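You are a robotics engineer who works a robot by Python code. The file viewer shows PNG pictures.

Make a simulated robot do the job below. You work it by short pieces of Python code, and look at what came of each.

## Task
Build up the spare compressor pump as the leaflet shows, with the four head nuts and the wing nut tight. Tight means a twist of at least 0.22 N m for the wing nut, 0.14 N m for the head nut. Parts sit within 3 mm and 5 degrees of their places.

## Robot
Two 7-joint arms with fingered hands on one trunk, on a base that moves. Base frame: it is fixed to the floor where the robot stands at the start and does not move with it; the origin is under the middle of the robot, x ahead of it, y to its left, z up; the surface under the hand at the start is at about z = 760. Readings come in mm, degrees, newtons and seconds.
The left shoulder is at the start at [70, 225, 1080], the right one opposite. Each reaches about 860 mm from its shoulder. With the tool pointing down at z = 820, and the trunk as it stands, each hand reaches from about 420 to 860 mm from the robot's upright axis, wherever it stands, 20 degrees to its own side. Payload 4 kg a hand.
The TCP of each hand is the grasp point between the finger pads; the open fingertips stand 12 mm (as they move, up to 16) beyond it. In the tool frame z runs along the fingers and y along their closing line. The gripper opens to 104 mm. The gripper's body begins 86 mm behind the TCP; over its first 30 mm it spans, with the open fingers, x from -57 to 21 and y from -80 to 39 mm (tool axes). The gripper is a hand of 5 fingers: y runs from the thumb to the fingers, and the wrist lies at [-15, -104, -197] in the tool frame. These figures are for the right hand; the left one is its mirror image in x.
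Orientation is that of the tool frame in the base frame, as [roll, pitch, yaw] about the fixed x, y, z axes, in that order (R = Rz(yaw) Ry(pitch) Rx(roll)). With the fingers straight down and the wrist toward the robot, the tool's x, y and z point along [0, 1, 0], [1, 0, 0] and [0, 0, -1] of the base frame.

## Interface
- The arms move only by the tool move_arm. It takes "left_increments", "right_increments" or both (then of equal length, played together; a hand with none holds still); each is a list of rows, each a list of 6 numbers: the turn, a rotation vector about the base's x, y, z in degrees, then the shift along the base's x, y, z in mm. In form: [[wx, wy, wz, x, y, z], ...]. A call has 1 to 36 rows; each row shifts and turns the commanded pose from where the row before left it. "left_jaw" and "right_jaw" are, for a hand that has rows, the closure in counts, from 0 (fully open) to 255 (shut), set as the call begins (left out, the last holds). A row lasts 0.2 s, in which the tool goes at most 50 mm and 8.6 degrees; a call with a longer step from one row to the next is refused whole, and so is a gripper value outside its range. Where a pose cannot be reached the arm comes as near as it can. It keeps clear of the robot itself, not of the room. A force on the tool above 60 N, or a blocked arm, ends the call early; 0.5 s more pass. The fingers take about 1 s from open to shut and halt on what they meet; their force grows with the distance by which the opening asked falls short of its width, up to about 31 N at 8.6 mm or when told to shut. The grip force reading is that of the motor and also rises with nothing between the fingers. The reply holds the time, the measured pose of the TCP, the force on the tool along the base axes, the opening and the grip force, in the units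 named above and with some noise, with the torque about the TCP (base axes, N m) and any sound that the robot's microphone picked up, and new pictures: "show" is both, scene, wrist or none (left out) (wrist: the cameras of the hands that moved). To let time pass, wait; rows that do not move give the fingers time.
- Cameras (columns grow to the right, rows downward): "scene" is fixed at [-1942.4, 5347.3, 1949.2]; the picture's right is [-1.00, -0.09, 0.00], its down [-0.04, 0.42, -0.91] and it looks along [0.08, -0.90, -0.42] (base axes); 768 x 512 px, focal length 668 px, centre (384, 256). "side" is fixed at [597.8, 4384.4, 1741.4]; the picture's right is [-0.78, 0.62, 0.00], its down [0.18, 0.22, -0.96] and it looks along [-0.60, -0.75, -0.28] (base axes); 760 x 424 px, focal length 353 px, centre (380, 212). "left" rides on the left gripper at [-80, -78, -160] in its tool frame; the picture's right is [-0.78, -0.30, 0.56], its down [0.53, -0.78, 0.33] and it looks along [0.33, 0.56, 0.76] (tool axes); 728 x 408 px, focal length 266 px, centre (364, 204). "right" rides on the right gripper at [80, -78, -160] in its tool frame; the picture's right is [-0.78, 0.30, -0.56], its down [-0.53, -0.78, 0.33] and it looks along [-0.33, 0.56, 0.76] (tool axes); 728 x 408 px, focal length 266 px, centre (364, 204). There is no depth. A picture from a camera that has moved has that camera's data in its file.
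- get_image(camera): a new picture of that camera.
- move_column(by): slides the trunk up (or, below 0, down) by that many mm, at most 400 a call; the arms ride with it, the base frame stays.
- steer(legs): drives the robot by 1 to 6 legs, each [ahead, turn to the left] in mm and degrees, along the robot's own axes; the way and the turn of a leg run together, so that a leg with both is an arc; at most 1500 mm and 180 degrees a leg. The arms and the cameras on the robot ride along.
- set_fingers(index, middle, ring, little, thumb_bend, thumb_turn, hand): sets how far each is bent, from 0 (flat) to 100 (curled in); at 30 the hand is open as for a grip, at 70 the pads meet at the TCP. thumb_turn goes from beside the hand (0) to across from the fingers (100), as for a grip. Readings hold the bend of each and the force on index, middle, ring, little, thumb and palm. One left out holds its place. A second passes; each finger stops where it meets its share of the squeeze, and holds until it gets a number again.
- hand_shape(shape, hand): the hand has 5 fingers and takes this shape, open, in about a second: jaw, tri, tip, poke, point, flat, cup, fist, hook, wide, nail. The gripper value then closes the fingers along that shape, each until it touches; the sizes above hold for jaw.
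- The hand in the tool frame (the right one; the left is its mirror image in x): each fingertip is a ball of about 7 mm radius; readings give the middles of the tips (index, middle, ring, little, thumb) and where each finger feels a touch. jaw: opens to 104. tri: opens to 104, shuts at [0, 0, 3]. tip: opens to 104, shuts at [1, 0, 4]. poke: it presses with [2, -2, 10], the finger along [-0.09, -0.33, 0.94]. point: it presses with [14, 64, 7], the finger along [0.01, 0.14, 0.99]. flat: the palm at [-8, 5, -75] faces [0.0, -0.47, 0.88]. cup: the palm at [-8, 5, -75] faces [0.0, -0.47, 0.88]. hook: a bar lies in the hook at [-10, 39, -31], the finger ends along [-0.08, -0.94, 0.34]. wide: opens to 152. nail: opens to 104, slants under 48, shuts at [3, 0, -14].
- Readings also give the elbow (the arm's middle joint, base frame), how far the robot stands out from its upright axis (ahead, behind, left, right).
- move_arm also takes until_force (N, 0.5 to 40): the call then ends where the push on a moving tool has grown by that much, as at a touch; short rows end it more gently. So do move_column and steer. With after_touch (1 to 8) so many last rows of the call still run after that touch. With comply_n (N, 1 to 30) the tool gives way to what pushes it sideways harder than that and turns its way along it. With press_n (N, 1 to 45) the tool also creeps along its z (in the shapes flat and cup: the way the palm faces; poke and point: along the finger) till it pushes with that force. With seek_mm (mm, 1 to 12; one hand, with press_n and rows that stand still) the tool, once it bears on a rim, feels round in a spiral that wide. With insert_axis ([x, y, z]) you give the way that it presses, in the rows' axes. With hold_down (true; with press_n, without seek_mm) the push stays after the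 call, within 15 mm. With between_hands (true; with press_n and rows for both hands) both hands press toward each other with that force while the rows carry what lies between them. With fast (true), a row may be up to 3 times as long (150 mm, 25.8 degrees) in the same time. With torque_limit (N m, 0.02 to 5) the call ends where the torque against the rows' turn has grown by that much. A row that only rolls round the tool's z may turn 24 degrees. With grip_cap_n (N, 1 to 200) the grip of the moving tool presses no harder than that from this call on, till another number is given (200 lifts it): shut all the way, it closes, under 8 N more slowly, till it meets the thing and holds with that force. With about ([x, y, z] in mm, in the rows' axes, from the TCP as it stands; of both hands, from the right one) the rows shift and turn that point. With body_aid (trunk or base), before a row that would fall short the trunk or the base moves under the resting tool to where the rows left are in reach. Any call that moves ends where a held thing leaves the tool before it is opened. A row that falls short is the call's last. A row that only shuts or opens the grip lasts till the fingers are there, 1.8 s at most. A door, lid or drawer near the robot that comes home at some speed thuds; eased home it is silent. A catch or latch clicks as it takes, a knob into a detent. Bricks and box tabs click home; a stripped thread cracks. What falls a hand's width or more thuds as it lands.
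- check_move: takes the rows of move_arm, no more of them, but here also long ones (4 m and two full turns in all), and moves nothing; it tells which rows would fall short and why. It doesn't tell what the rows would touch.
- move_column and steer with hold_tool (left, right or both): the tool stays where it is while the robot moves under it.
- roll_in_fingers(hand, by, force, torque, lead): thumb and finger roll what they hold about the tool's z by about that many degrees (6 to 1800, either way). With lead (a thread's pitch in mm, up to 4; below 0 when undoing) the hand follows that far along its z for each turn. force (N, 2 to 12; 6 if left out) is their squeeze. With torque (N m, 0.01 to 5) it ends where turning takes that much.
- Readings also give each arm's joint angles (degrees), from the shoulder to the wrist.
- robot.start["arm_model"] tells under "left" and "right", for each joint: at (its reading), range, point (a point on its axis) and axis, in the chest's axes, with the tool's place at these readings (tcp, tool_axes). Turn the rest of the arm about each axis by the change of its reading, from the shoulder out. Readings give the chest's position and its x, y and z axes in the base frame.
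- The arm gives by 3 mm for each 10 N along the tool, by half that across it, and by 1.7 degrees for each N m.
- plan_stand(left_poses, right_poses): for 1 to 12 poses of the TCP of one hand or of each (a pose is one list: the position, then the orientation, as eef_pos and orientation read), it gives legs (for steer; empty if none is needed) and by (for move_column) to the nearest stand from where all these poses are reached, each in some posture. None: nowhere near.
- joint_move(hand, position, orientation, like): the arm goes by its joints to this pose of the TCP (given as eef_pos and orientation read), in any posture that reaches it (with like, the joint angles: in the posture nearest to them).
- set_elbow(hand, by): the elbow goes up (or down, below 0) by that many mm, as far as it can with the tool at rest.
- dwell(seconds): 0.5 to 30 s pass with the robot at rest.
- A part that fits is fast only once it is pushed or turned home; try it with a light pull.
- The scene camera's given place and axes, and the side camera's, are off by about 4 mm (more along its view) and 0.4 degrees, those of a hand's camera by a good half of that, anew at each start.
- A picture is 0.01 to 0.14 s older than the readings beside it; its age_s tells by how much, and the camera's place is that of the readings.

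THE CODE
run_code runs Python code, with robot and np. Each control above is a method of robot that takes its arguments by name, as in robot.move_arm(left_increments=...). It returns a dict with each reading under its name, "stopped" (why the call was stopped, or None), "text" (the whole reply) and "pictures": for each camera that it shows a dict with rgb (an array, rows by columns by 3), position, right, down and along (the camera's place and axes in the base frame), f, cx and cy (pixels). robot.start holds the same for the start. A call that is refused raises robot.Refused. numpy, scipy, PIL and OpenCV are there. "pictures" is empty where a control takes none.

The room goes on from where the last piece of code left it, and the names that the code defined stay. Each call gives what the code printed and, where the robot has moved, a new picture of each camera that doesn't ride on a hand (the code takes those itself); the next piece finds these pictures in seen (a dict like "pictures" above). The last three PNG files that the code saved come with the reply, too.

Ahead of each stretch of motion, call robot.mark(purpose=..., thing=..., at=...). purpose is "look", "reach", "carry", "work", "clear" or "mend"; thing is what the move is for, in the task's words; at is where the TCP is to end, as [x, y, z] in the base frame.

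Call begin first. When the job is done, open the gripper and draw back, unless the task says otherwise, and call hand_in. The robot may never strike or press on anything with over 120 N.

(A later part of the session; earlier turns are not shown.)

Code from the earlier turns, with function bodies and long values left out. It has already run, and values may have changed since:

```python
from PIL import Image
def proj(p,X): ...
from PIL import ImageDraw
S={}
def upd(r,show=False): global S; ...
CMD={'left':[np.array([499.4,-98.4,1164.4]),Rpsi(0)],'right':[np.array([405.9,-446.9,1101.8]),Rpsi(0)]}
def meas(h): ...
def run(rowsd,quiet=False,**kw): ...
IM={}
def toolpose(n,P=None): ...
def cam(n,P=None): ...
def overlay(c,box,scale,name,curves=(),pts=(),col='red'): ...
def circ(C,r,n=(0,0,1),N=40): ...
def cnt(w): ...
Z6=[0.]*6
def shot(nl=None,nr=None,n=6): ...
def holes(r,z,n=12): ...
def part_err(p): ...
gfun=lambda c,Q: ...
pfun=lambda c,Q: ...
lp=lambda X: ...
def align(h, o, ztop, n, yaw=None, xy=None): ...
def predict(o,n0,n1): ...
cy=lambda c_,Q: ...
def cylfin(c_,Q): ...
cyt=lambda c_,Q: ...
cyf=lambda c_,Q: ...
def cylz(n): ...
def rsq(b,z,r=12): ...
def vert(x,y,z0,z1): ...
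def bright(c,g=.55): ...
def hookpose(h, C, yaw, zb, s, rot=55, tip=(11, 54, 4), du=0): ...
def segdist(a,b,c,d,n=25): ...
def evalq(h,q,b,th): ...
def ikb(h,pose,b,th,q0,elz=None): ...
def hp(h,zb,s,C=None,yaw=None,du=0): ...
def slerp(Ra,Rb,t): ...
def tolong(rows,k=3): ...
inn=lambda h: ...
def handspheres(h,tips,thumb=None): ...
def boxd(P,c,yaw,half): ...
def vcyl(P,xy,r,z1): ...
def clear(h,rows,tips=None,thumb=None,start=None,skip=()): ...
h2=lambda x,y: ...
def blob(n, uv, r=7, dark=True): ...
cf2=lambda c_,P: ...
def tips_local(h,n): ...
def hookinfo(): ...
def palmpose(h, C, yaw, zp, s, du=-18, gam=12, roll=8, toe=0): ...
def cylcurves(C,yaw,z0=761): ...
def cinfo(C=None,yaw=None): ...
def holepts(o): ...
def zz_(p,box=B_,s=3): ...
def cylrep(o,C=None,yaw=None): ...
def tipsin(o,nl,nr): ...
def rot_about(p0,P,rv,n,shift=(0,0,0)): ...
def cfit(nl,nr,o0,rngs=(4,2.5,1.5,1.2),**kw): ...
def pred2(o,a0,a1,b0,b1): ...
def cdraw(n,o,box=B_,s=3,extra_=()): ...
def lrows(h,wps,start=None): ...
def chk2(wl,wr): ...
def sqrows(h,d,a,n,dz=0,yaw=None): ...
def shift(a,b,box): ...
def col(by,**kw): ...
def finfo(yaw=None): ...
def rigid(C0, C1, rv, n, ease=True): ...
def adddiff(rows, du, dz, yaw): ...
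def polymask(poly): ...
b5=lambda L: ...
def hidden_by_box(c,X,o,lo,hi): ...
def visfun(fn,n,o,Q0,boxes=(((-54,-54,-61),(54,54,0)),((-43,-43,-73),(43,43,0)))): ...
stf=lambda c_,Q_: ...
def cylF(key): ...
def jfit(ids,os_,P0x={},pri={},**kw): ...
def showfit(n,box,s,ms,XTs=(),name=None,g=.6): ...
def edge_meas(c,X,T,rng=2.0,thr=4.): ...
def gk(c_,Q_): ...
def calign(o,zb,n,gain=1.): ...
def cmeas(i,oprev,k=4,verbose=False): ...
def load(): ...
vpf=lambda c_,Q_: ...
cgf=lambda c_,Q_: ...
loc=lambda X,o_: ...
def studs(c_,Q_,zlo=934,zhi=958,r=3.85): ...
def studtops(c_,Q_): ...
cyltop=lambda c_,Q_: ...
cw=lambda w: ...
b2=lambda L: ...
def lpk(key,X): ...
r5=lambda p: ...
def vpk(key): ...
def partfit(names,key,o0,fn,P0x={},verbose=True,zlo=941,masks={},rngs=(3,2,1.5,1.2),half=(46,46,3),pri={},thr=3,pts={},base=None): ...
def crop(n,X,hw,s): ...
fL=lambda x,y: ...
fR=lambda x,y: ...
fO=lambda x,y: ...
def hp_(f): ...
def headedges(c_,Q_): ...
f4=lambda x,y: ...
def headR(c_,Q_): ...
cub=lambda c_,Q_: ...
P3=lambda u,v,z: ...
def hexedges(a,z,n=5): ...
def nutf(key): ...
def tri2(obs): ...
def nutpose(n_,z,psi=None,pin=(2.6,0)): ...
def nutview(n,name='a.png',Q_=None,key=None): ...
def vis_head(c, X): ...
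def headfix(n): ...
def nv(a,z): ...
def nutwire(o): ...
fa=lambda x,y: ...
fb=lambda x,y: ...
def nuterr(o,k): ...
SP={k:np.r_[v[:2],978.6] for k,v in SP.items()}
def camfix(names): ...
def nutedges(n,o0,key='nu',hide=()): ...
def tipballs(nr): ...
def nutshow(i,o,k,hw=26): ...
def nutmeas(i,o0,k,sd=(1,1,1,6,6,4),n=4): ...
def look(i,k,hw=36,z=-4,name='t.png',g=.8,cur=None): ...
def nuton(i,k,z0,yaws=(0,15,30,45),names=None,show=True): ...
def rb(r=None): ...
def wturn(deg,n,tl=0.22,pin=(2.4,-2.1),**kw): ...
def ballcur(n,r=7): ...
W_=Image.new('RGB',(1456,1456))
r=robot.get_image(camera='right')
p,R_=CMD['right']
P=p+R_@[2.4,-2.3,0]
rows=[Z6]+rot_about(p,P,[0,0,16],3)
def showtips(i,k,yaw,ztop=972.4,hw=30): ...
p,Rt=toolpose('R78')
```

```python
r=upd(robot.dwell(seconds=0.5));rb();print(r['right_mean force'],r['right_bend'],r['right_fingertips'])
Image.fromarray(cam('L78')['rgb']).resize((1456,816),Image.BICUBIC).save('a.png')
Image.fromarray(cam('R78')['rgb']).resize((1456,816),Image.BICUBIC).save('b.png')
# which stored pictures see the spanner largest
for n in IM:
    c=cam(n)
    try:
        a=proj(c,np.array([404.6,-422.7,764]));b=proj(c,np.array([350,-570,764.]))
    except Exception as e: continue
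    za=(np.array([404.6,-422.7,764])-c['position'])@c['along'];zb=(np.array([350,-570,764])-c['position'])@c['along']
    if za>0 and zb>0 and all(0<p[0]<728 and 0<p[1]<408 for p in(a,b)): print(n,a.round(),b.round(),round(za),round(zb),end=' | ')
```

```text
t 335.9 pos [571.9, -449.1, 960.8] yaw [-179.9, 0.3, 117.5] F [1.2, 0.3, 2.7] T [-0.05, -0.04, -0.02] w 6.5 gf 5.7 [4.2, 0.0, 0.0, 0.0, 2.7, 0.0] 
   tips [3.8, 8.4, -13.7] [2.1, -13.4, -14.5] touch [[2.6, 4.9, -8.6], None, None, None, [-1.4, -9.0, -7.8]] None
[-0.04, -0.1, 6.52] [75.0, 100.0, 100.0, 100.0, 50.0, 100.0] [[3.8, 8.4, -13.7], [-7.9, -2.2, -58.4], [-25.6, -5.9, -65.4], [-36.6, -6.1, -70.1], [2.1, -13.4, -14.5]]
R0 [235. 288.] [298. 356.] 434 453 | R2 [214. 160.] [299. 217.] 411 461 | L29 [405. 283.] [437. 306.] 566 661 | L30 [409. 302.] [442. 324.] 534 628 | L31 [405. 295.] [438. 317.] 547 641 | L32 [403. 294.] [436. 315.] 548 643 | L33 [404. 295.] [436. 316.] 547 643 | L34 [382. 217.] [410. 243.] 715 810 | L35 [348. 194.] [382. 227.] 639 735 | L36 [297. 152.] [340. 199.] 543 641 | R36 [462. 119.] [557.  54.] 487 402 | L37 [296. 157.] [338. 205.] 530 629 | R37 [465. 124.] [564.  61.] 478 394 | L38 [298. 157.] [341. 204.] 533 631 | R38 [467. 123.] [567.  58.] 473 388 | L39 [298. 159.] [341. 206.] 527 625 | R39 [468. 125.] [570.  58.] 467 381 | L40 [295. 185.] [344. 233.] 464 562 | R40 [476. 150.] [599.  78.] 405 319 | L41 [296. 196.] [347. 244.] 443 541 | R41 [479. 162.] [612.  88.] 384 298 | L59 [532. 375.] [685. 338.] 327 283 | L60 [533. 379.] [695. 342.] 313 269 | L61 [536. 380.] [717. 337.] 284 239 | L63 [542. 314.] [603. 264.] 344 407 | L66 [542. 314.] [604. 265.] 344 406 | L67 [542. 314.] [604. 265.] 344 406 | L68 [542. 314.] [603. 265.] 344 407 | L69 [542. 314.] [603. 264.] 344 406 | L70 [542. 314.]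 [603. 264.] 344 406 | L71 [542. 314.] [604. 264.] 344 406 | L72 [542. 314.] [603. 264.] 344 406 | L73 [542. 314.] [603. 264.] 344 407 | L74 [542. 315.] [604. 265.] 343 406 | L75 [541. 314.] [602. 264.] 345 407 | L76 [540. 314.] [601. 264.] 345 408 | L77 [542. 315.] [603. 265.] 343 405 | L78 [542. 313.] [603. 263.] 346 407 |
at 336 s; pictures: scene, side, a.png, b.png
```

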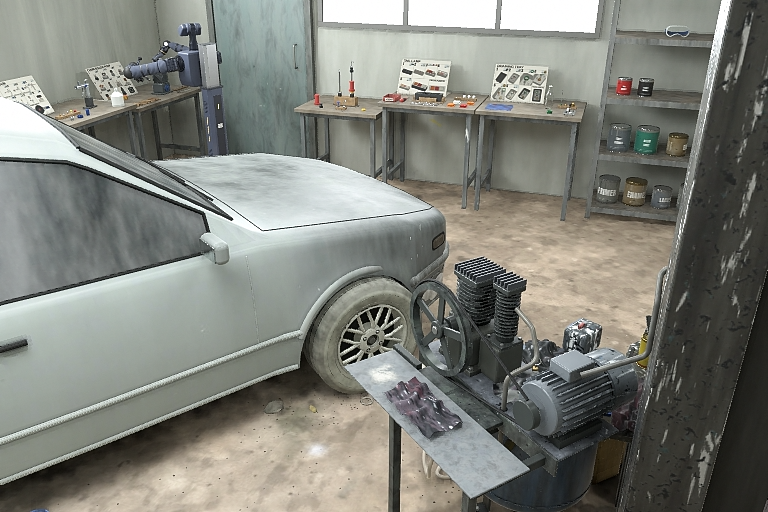

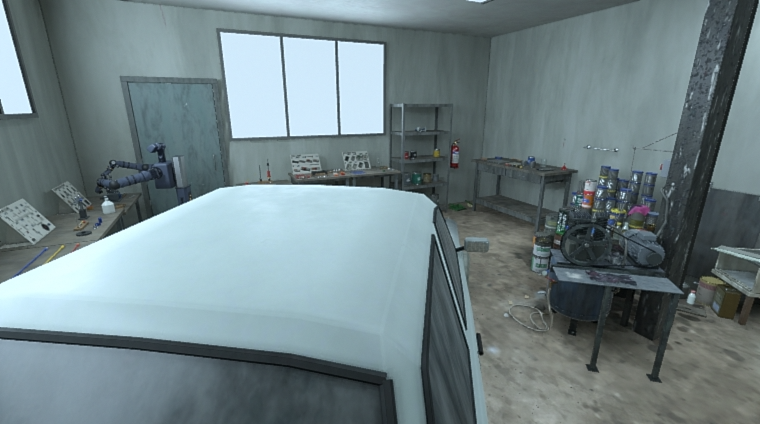

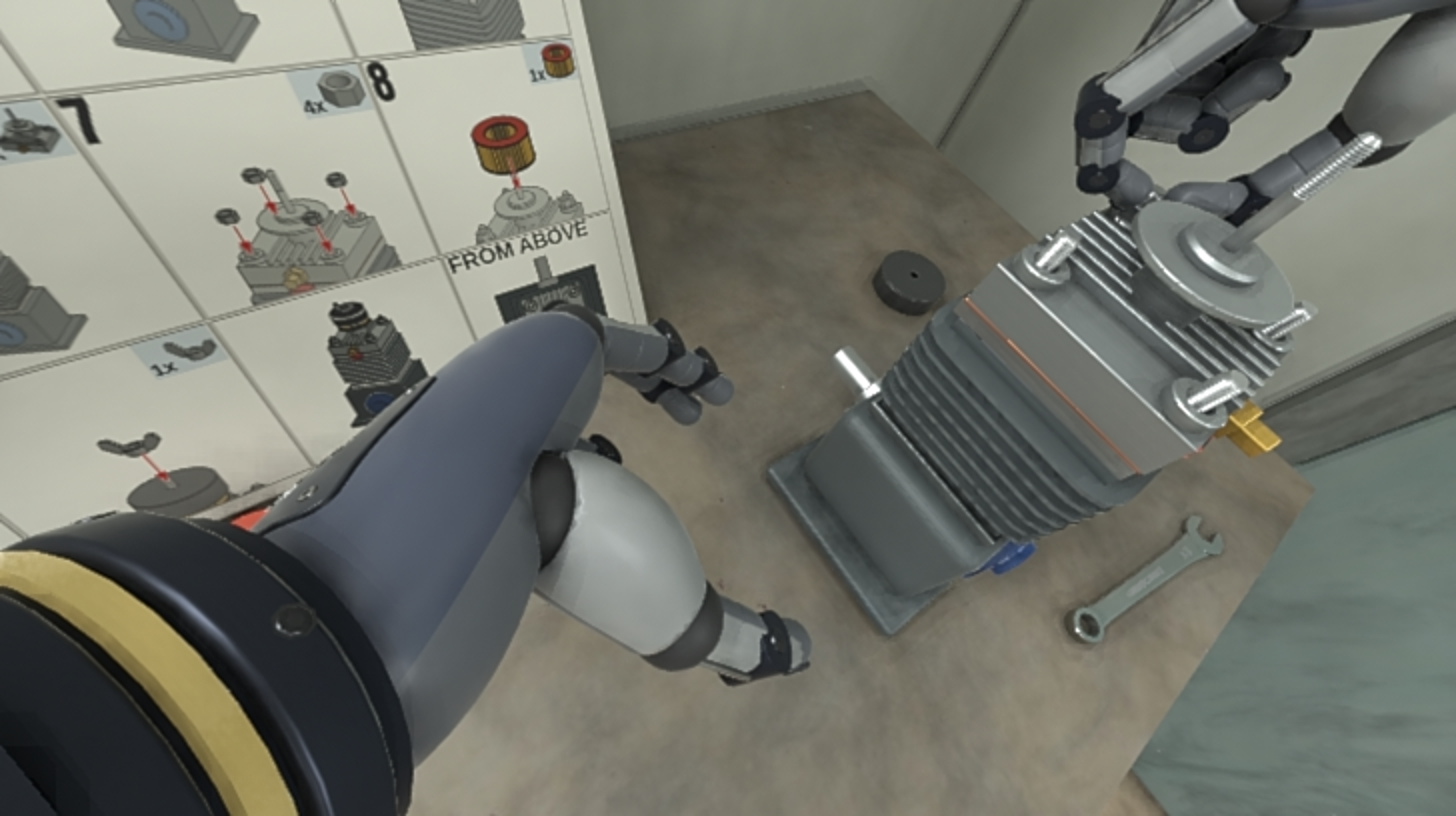

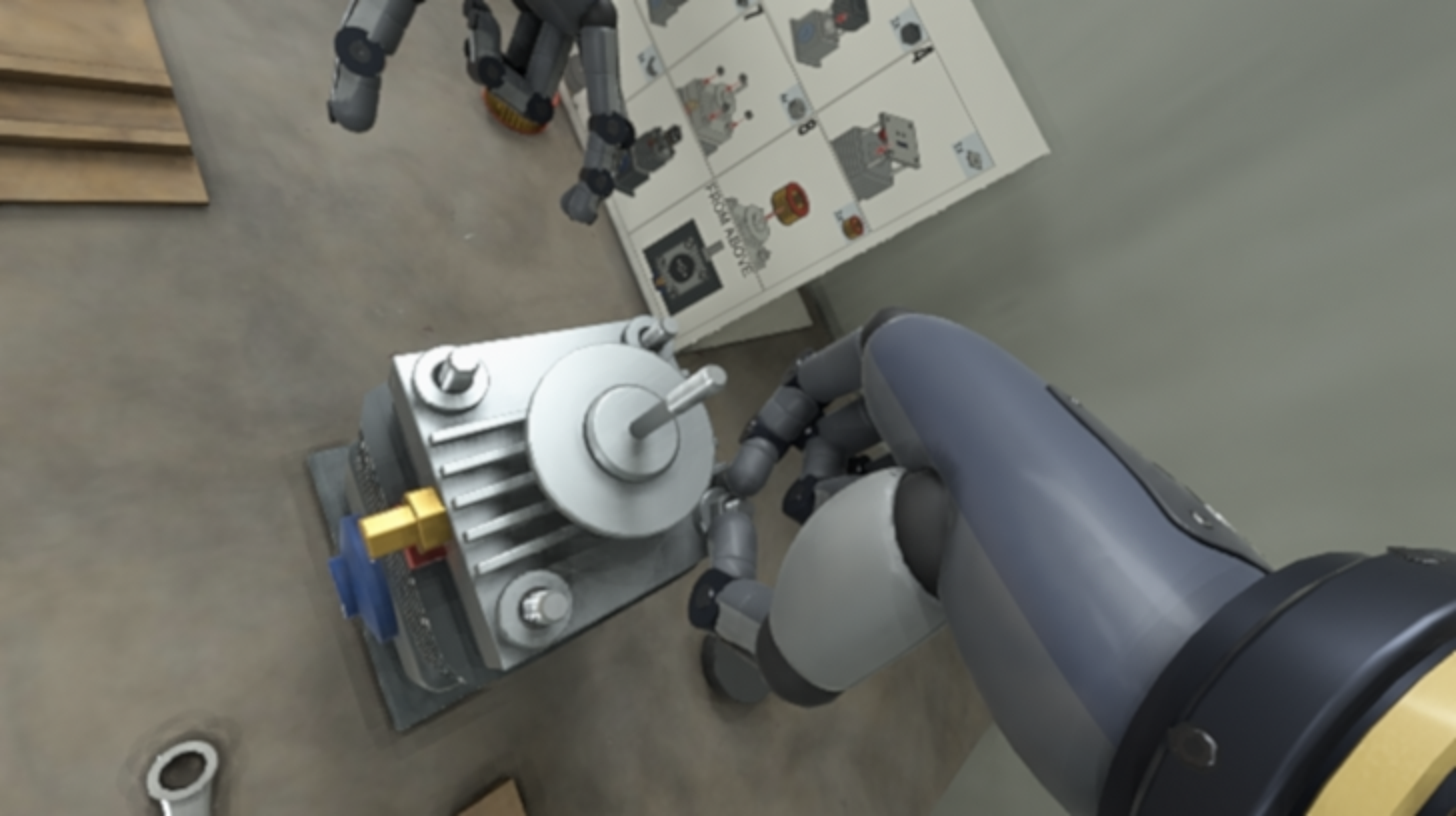

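```python
robot.mark(purpose='reach',thing='head nut 1',at=[570,-451,977])
run({'right':[[0,0,0,0,0,3],[0,0,0,-0.6,-0.3,9],[0,0,0,-0.6,-0.2,7.5]]},right_jaw=cnt(30),quiet=True);rb()
upd(robot.hand_shape(shape='tip',hand='right'));rb()
run({'right':[Z6]},right_jaw=cnt(22),quiet=True);rb();CMD['right']=meas('right')
shot('L79','R79',6);camfix(['L79','R79'])
p,Rt=toolpose('R79');print(np.round(p,1),np.round((np.r_[SP['FR'][:2],972.4]-p)@Rt,1),S['right_fingertips'])
showtips(79,'FR',27,hw=40)
```

```text
>> right joints allow a turn about the tool's z of: [140.0, -30.0]
t 337.1 pos [570.7, -451.4, 976.9] yaw [-179.8, 0.2, 117.5] F [-0.1, 0.7, 0.1] T [-0.01, -0.01, -0.01] w 30.1 gf 0.0 [0.0, 0.0, 0.0, 0.1, 0.0, 0.0] 
   tips [1.5, 22.2, -13.6] [1.9, -23.0, -15.5] touch None None
t 338.0 pos [570.6, -451.1, 976.8] yaw [-179.8, 0.2, 117.6] F [-0.1, -0.2, 0.7] T [-0.03, 0.02, -0.01] w 96.8 gf 0.0 [0.0, 0.1, 0.0, 0.1, 0.0, 0.0] 
   tips [-0.6, 56.9, 3.3] [0.6, -58.5, 2.5] touch None None
  >> left_mean force: [0.03, -0.05, -0.1] | right_mean force: [-0.08, -0.17, -0.06] | right joints allow a turn about the tool's z of: [140.0, -30.0]
t 340.7 pos [570.6, -451.1, 976.8] yaw [-179.8, 0.3, 117.5] F [0.4, -0.2, -0.5] T [-0.02, 0.0, 0.0] w 18.8 gf 0.0 [0.0, 0.0, 0.0, 0.1, 0.0, 0.0] 
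   tips [0.3, 17.8, 4.8] [0.5, -19.1, 3.2] touch None None
[ 570.5 -451.5  976.3] [ 1.8 -0.5  3.9] [[0.3, 17.8, 4.8], [-8.8, -4.4, -47.3], [-24.7, -6.4, -55.5], [-36.0, -7.8, -62.4], [0.5, -19.1, 3.2]]
at 341 s; pictures: scene, side, t.png
```

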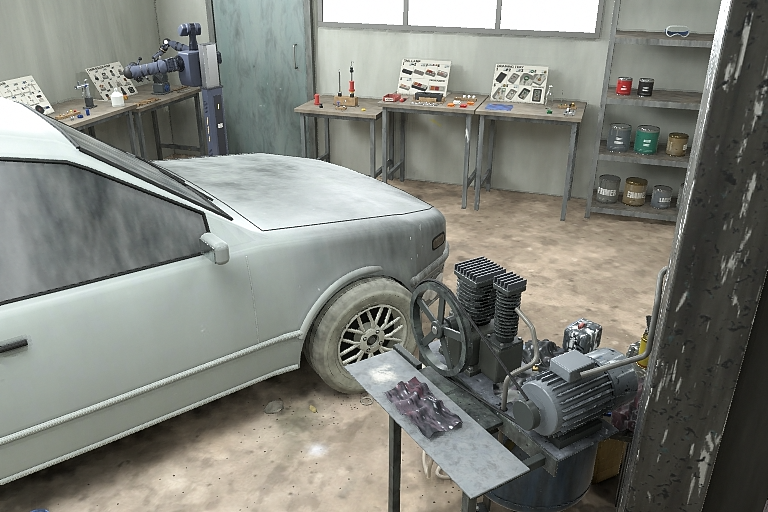

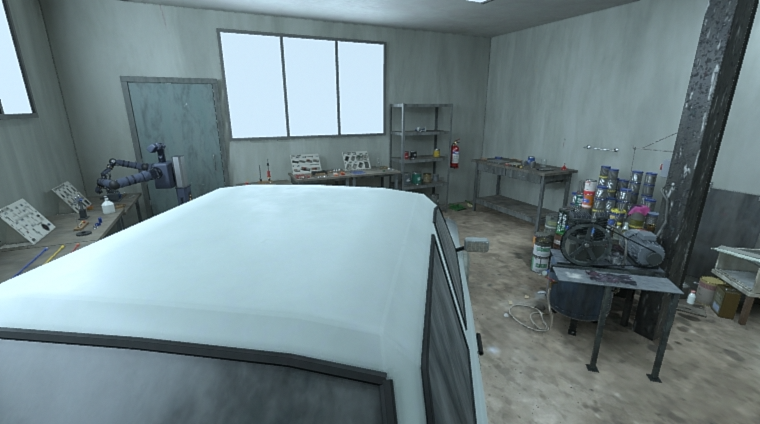

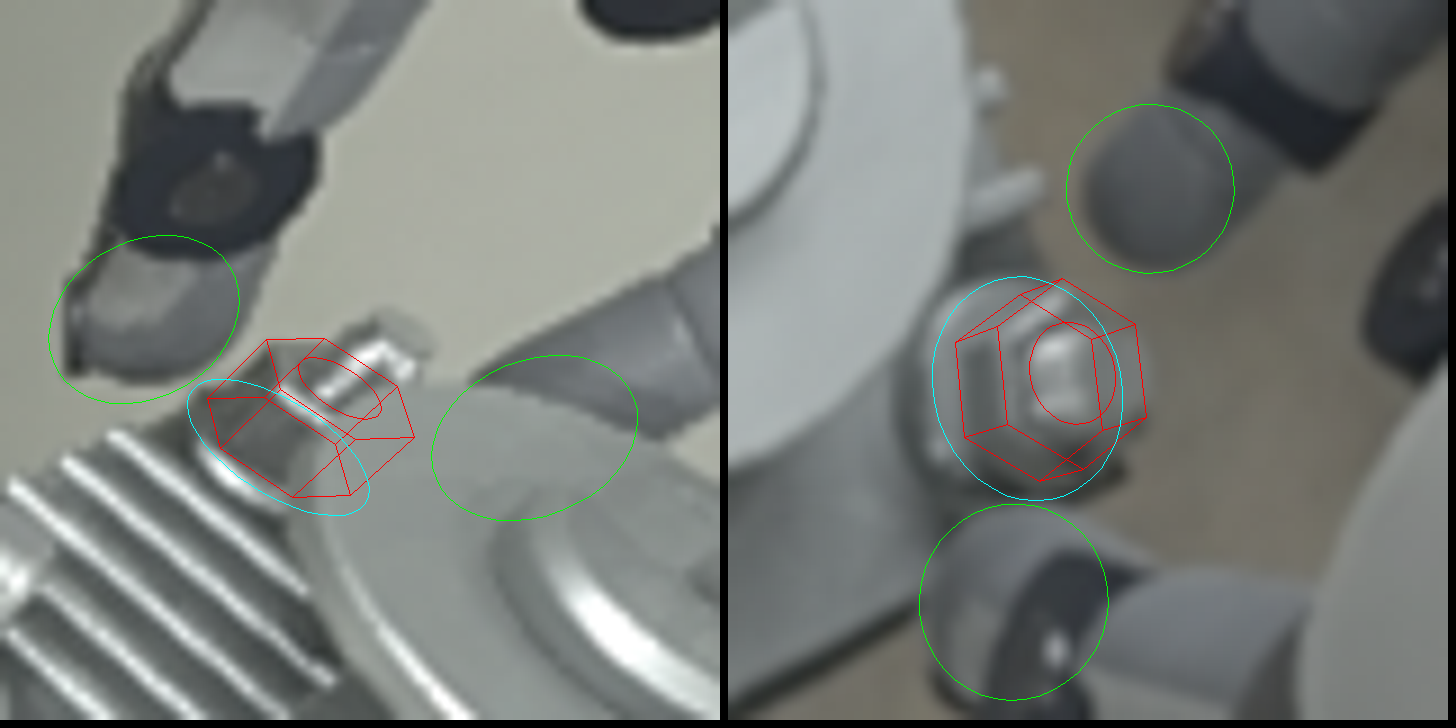

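```python
robot.mark(purpose='work',thing='head nut 1',at=[570,-450,975])
run({'right':[[0,0,0,-0.45,0.85,-1.5]]},quiet=True);rb()
run({'right':[Z6]*3},right_jaw=255,grip_cap_n=8,quiet=True);rb()
shot('L80','R80',6);camfix(['L80','R80'])
p,Rt=toolpose('R80');print(np.round(p,1),np.round((np.r_[SP['FR'][:2],972.4]-p)@Rt,1),S['right_fingertips'])
showtips(80,'FR',27,hw=40)
```

```text
>> right joints allow a turn about the tool's z of: [140.0, -30.0]
t 341.2 pos [570.7, -449.6, 975.1] yaw [-179.9, 0.3, 117.6] F [-1.1, 0.0, 0.5] T [-0.03, 0.04, 0.01] w 18.8 gf 0.1 [0.0, 0.0, 0.0, 0.0, 0.0, 0.0] 
   tips [-0.1, 18.0, 4.2] [0.5, -19.1, 3.2] touch None None
  >> left_mean force: [0.0, -0.19, -0.27] | right_mean force: [0.2, -0.07, 2.84] | right_touch: [[1.4, 3.9, 5.1], -, -, -, [-0.7, -4.8, 4.1]] | right joints allow a turn about the tool's z of: [140.0, -30.0]
t 342.9 pos [570.8, -449.4, 978.7] yaw [179.9, 0.3, 117.5] F [0.2, -0.4, 5.2] T [0.0, -0.01, -0.01] w 1.9 gf 8.2 [9.8, 0.0, 0.1, 0.0, 8.3, 0.0] 
   tips [2.2, 4.9, 3.1] [-0.2, -7.3, 1.8] touch [[1.4, 3.9, 5.1], None, None, None, [-0.7, -4.8, 4.1]] None
[ 570.5 -450.4  977.6] [ 0.8 -1.   5.2] [[2.2, 4.9, 3.1], [-8.9, -2.2, -55.0], [-23.6, -6.9, -62.4], [-36.6, -7.2, -67.9], [-0.2, -7.3, 1.8]]
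at 343 s; pictures: scene, side, t.png
```

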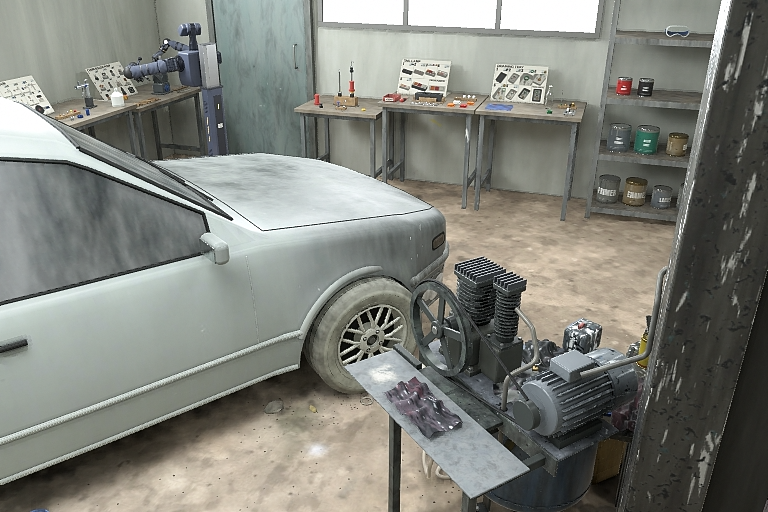

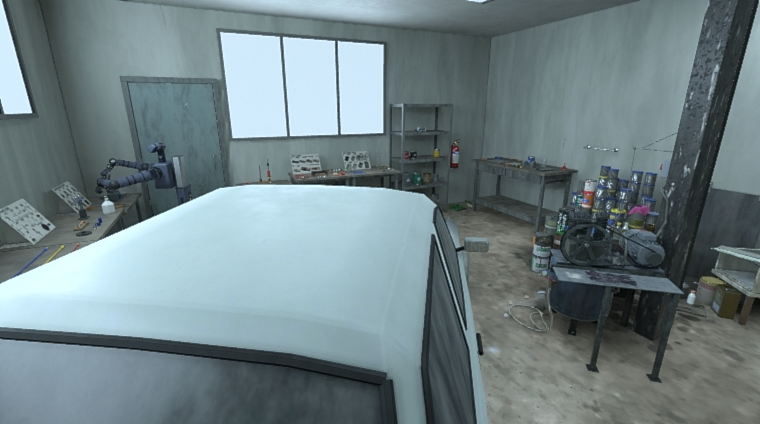

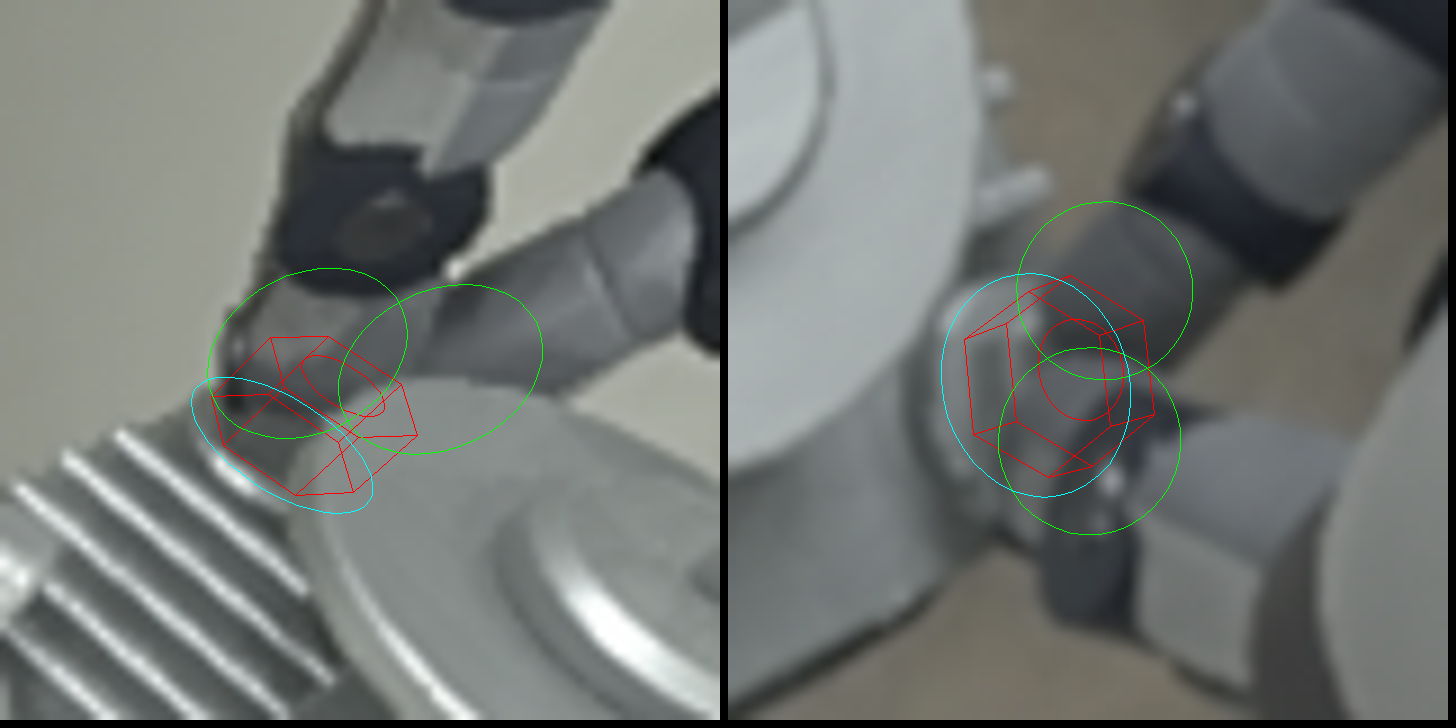

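```python
robot.mark(purpose='mend',thing='head nut 1',at=[571.8,-450.8,961.3])
upd(robot.hand_shape(shape='nail',hand='right'));rb();CMD['right']=meas('right')
run({'right':[Z6]},right_jaw=cnt(20),quiet=True);rb()
d=np.array([571.9,-450.7,961.5])-(np.array(S['right_eef_pos'])+CMD['right'][0])/2
run({'right':[list(np.r_[0,0,0,d*.6]),list(np.r_[0,0,0,d*.4])]},quiet=True);rb()
shot('L81','R81',6);camfix(['L81','R81'])
p,Rt=toolpose('R81');print(np.round(p,1),np.round((np.r_[SP['FR'][:2],969.15]-p)@Rt,1),S['right_fingertips'])
showtips(81,'FR',27,hw=30)
```

```text
t 343.8 pos [571.0, -450.0, 975.4] yaw [-179.7, 0.2, 117.6] F [-0.1, -0.3, 0.0] T [-0.02, -0.05, -0.02] w 94.9 gf 0.1 [0.0, 0.1, 0.0, 0.1, 0.0, 0.0] 
   tips [0.5, 53.4, 4.1] [-0.4, -57.1, 2.0] touch None None
  >> left_mean force: [-0.07, -0.21, 0.03] | right_mean force: [0.12, 0.0, 0.07] | right joints allow a turn about the tool's z of: [140.0, -30.0]
t 346.5 pos [571.1, -450.1, 975.7] yaw [-179.8, 0.2, 117.5] F [0.8, -0.1, 0.1] T [0.02, 0.0, -0.02] w 20.0 gf 0.0 [0.0, 0.0, 0.1, 0.1, 0.0, 0.0] 
   tips [3.1, 16.8, -13.6] [1.8, -17.5, -14.9] touch None None
  >> right joints allow a turn about the tool's z of: [140.0, -30.0]
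t 347.4 pos [570.9, -450.5, 962.2] yaw [-179.8, 0.2, 117.5] F [0.2, 0.9, 0.5] T [0.02, 0.01, 0.01] w 20.5 gf 0.0 [0.0, 0.0, 0.1, 0.0, 0.1, 0.0] 
   tips [3.1, 16.8, -13.6] [1.8, -17.5, -14.9] touch None None
[ 570.9 -450.4  961.6] [ 0.9 -1.4 -7.5] [[3.1, 16.8, -13.6], [-8.9, -4.8, -46.7], [-24.7, -7.0, -54.5], [-37.3, -8.2, -62.5], [1.8, -17.5, -14.9]]
at 347 s; pictures: scene, side, t.png
```

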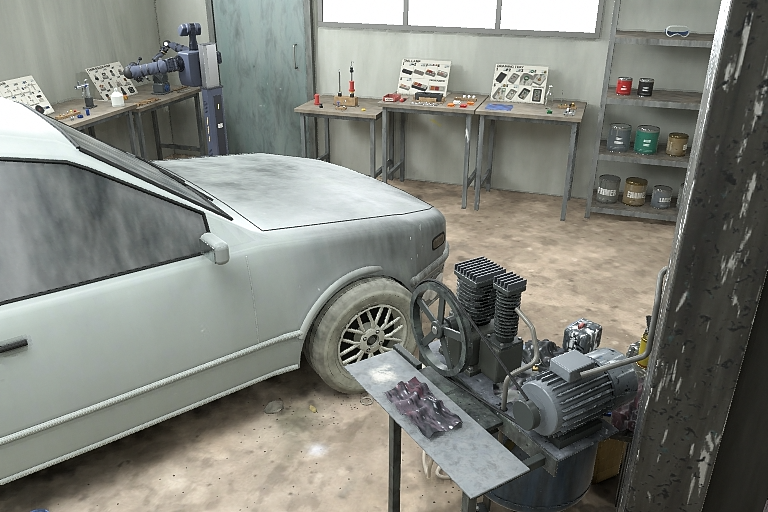

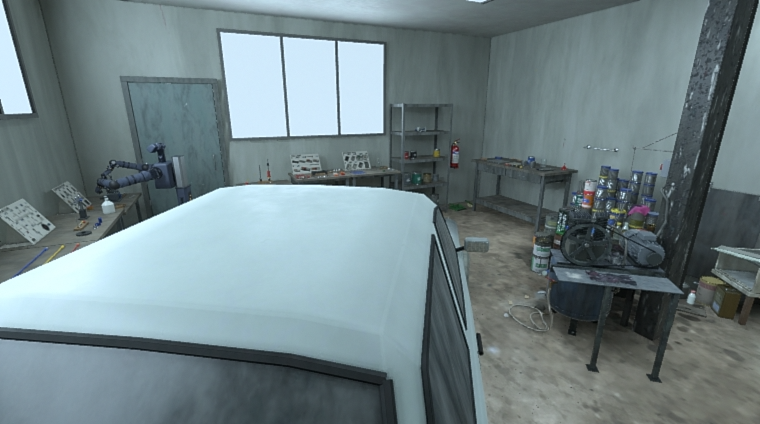

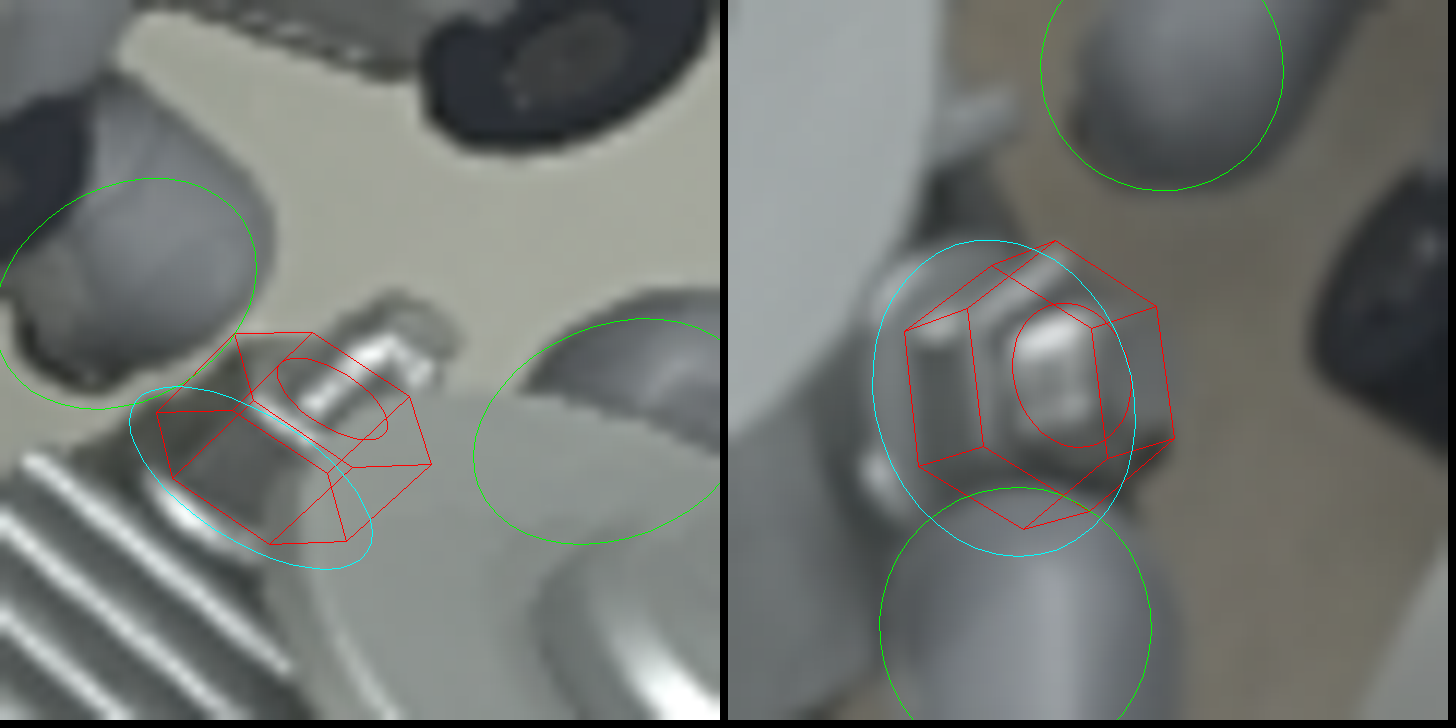

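```python
robot.mark(purpose='work',thing='head nut 1',at=[571,-450.5,961.5])
def tq(n=3):
    L=[S['right_torque'][2]]
    for i in range(n): upd(robot.dwell(seconds=0.5));L.append(S['right_torque'][2])
    print('   Tz',L,'mean %.3f'%np.mean(L),'w',S['right_grip_width'],S['right_finger forces'],S['right_mean force']);return np.mean(L)
run({'right':[Z6]*2},right_jaw=255,grip_cap_n=18,quiet=True);rb();tq(3)
for k in range(5):
    r=wturn(5,3,tl=0.25,pin=(1,-1.5));t_=tq(2)
    if r['stopped'] or S['right_grip_width']<4.5 or t_>0.19: break
```

```text
>> left_mean force: [0.07, 0.04, 0.0] | right_mean force: [0.39, 0.16, 0.06] | right_touch: [[1.6, 5.1, -8.2], -, -, -, [-0.9, -8.4, -8.2]] | right joints allow a turn about the tool's z of: [140.0, -30.0]
t 348.9 pos [571.3, -450.5, 962.5] yaw [-179.8, 0.2, 117.5] F [1.3, 0.1, 2.0] T [-0.04, 0.04, -0.01] w 7.3 gf 9.9 [7.2, 0.1, 0.1, 0.0, 6.1, 0.1] 
   tips [4.0, 10.6, -13.2] [3.3, -13.7, -14.3] touch [[1.6, 5.1, -8.2], None, None, None, [-0.9, -8.4, -8.2]] None
   Tz [-0.01, -0.02, -0.01, 0.01] mean -0.007 w 3.5 [14.9, 0.1, 0.1, 0.0, 13.5, 0.1] [1.25, 1.02, 2.44]
  >> right_touch: [[-0.3, 2.1, -9.6], -, -, -, [1.2, -6.0, -10.2]] | right joints allow a turn about the tool's z of: [140.0, -30.0]
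t 351.2 pos [571.7, -448.8, 962.5] yaw [-179.8, 0.0, 112.9] F [-0.5, 1.6, 2.9] T [-0.05, 0.01, 0.05] w 2.7 gf 17.8 [14.9, 0.0, 0.1, 0.1, 14.0, 0.0] 
   tips [4.7, 7.1, -13.8] [2.1, -11.1, -16.5] touch [[-0.3, 2.1, -9.6], None, None, None, [1.2, -6.0, -10.2]] None
   Tz [0.05, 0.02, 0.04] mean 0.037 w 2.7 [14.9, 0.1, 0.0, 0.0, 14.0, 0.0] [0.11, 2.02, 2.54]
at 352 s; pictures: scene, side
```

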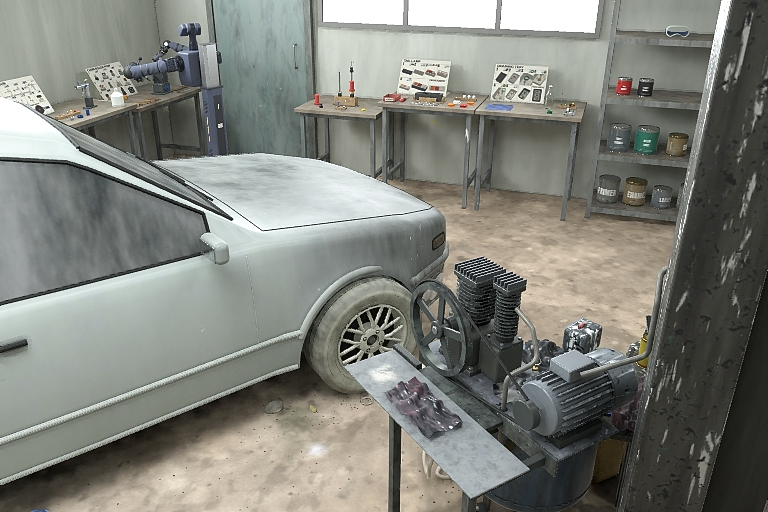

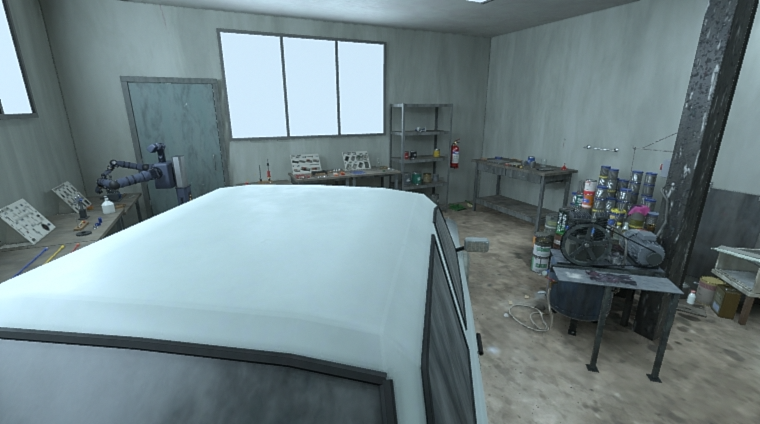

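```python
shot('L82','R82',12);camfix(['L82','R82'])
p,Rt=toolpose('R82');print(np.round(p,1),np.round((np.r_[SP['FR'][:2],969.15]-p)@Rt,1),S['right_fingertips'])
W_=Image.new('RGB',(1500,1500))
for j,i in enumerate((69,71,72,73,75,76,78,81,82)):
    c=cam('L%d'%i);u,v=proj(c,SP['FR']+[0,0,-6]).astype(int);hw=25
    im=Image.fromarray(bright(c,.7)['rgb']).crop((u-hw-6,v-hw,u+hw-6,v+hw)).resize((500,500),Image.LANCZOS)
    ImageDraw.Draw(im).text((5,5),'L%d z=%.1f'%(i,toolpose('R%d'%i)[0][2]),fill='red')
    W_.paste(im,(500*(j%3),500*(j//3)))
W_.save('t.png')
```

```text
[ 571.6 -450.3  962.9] [ 1.  -2.2 -6.2] [[4.7, 7.1, -13.8], [-9.2, -3.5, -57.8], [-26.4, -5.5, -65.1], [-36.8, -4.8, -69.5], [2.1, -11.1, -16.5]]
at 352 s; pictures: t.png
```

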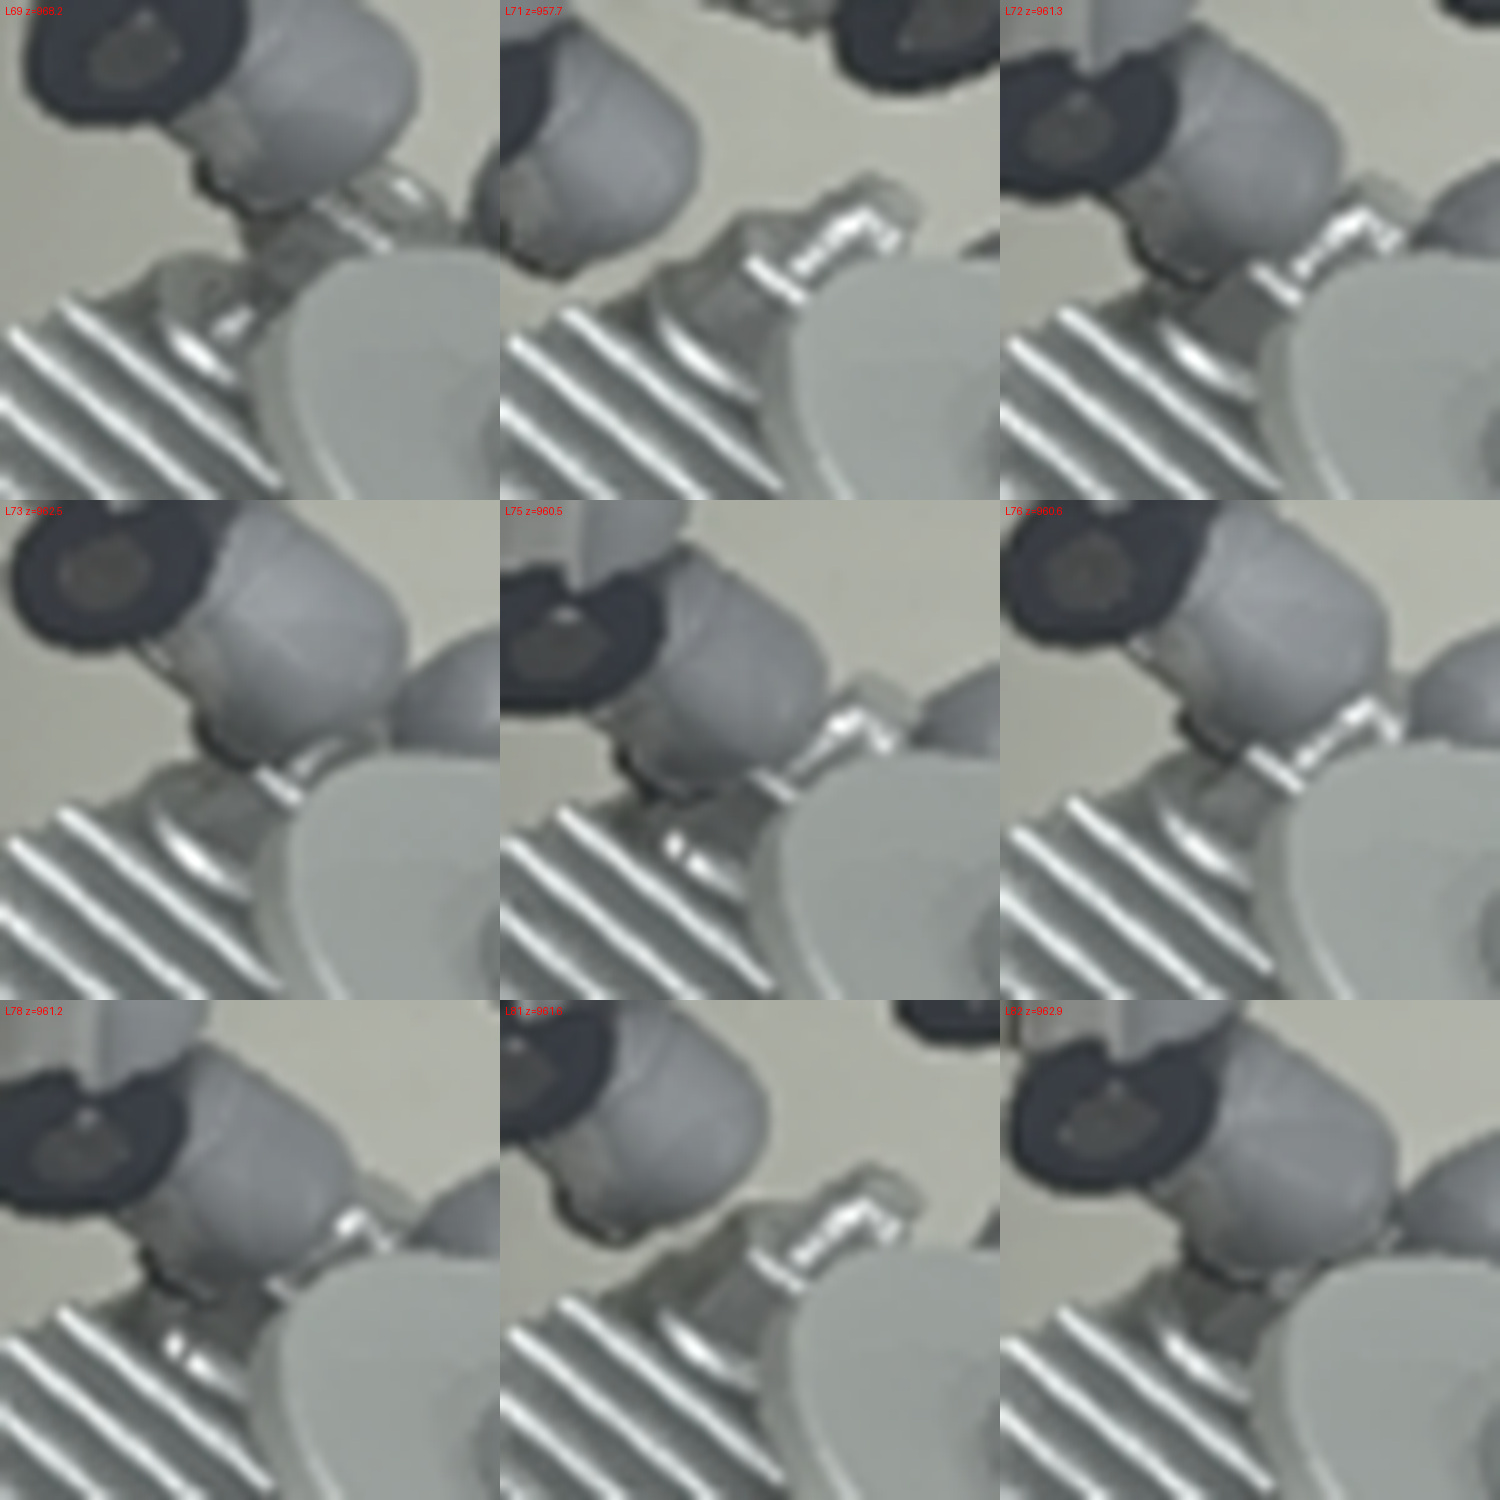

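```python
robot.mark(purpose='mend',thing='head nut 1',at=[571.3,-450.5,958])
p,R_=CMD['right'];P=p+R_@[1,-1.5,0]
run({'right':[Z6]+rot_about(p,P,[0,0,5],2)},right_jaw=cnt(12),grip_cap_n=200,quiet=True);rb()
run({'right':[Z6]*7},press_n=6,quiet=True);rb()
shot('L83','R83',6);camfix(['L83','R83'])
p,Rt=toolpose('R83');print(np.round(p,1),np.round((np.r_[SP['FR'][:2],969.15]-p)@Rt,1))
showtips(83,'FR',27,hw=30)
```

```text
>> right joints allow a turn about the tool's z of: [140.0, -30.0]
t 353.9 pos [569.9, -450.3, 961.7] yaw [-179.7, 0.2, 117.5] F [-0.7, 0.5, -0.2] T [0.02, -0.02, -0.04] w 12.5 gf 0.0 [0.0, 0.0, 0.1, 0.0, 0.1, 0.1] 
   tips [2.8, 14.0, -12.6] [2.6, -14.2, -15.6] touch None None
  >> left_mean force: [0.09, 0.08, -0.01] | right_mean force: [-0.1, -1.71, 3.46] | right joints allow a turn about the tool's z of: [140.0, -30.0]
t 355.5 pos [571.3, -451.6, 956.3] yaw [-179.8, 0.2, 117.3] F [0.7, -4.7, 6.0] T [0.06, -0.07, -0.07] w 13.1 gf 0.0 [0.0, 0.0, 0.1, 0.1, 0.0, 0.0] 
   tips [2.8, 14.0, -12.6] [2.8, -15.1, -16.4] touch None None
[ 570.7 -452.1  955.8] [  2.3  -0.5 -13.3]
at 360 s; pictures: scene, side, t.png
```

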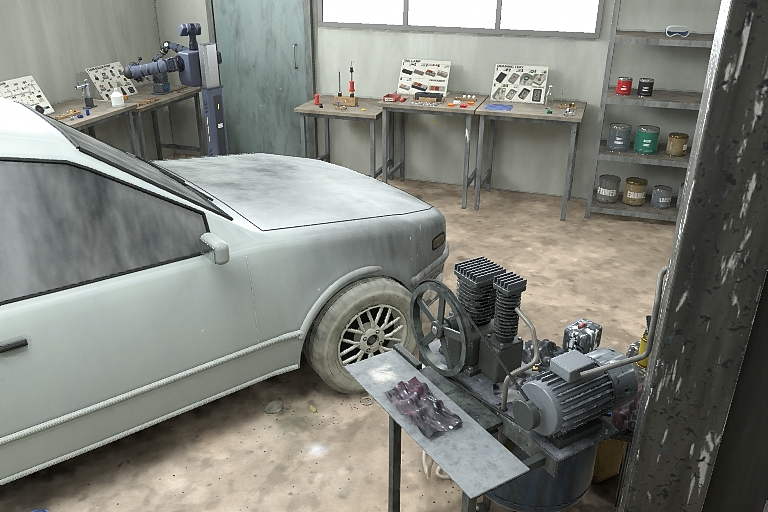

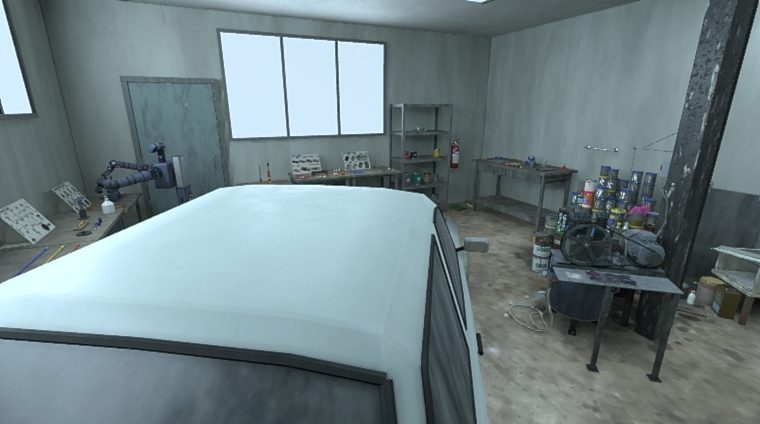

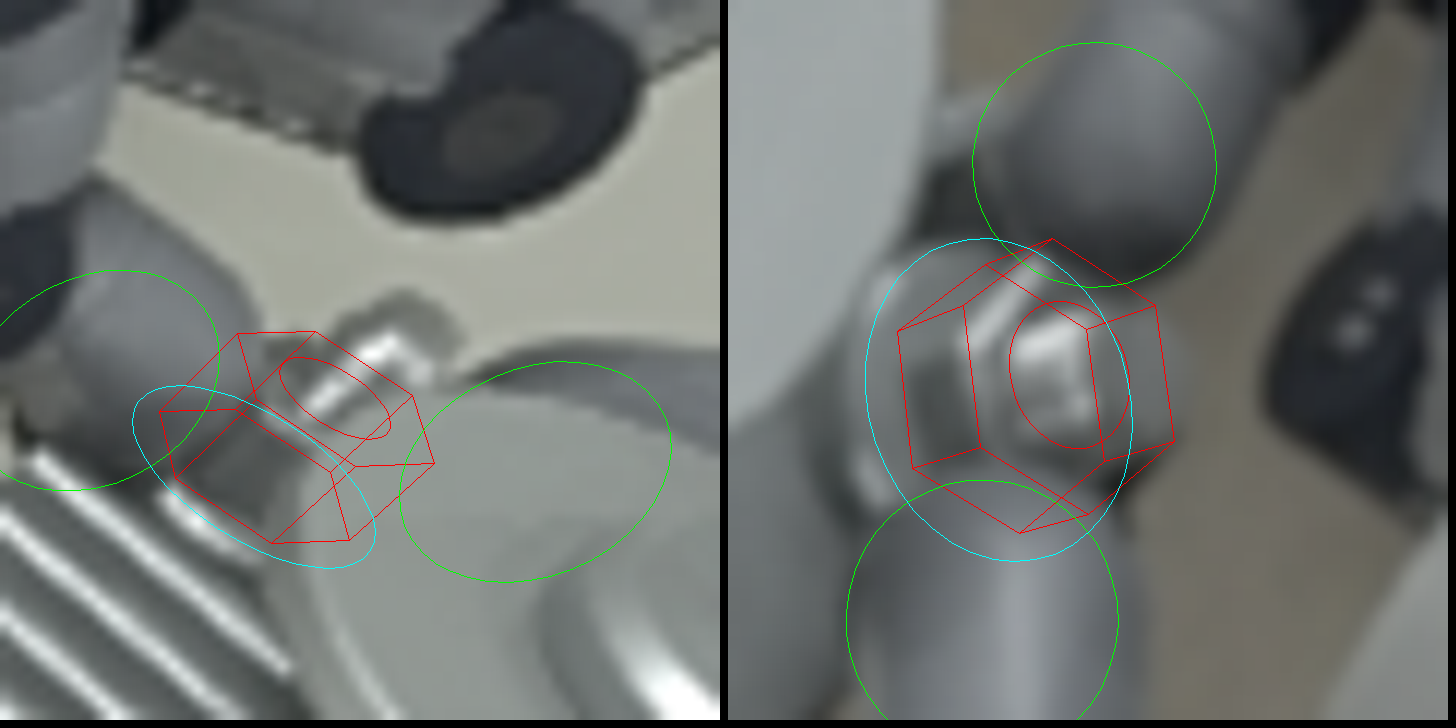

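```python
robot.mark(purpose='work',thing='head nut 1',at=[571,-451,958])
p,R_=CMD['right'];P=p+R_@[1.5,-1,0]
run({'right':rot_about(p,P,[0,0,-10],2,shift=(0,0,3))},quiet=True);rb()
run({'right':[Z6]*10},right_jaw=255,grip_cap_n=12,press_n=12,quiet=True);rb()
shot('L84','R84',6);camfix(['L84','R84'])
p,Rt=toolpose('R84');print(np.round(p,1),np.round((np.r_[SP['FR'][:2],969.15]-p)@Rt,1))
showtips(84,'FR',27,hw=30)
```

```text
>> right joints allow a turn about the tool's z of: [130.0, -40.0]
t 361.1 pos [569.3, -449.7, 956.7] yaw [-179.8, 0.1, 107.7] F [-0.6, -2.3, 3.2] T [0.0, -0.02, -0.05] w 12.5 gf 0.1 [0.1, 0.0, 0.0, 0.0, 0.0, 0.0] 
   tips [2.8, 14.0, -12.6] [2.2, -14.6, -15.2] touch None None
  >> left_mean force: [0.04, 0.16, -0.12] | right_mean force: [0.42, -0.62, 11.79] | right joints allow a turn about the tool's z of: [130.0, -40.0]
t 364.4 pos [570.5, -449.1, 956.8] yaw [179.3, 0.4, 107.4] F [0.8, -0.8, 10.9] T [-0.04, -0.16, -0.18] w 8.7 gf 12.0 [0.0, 0.0, 0.0, 0.1, 0.0, 0.0] 
   tips [3.8, 11.5, -12.8] [5.4, -11.8, -15.9] touch None None
[ 572.5 -450.   955.7] [  0.7  -3.1 -13.4]
at 364 s; pictures: scene, side, t.png
```

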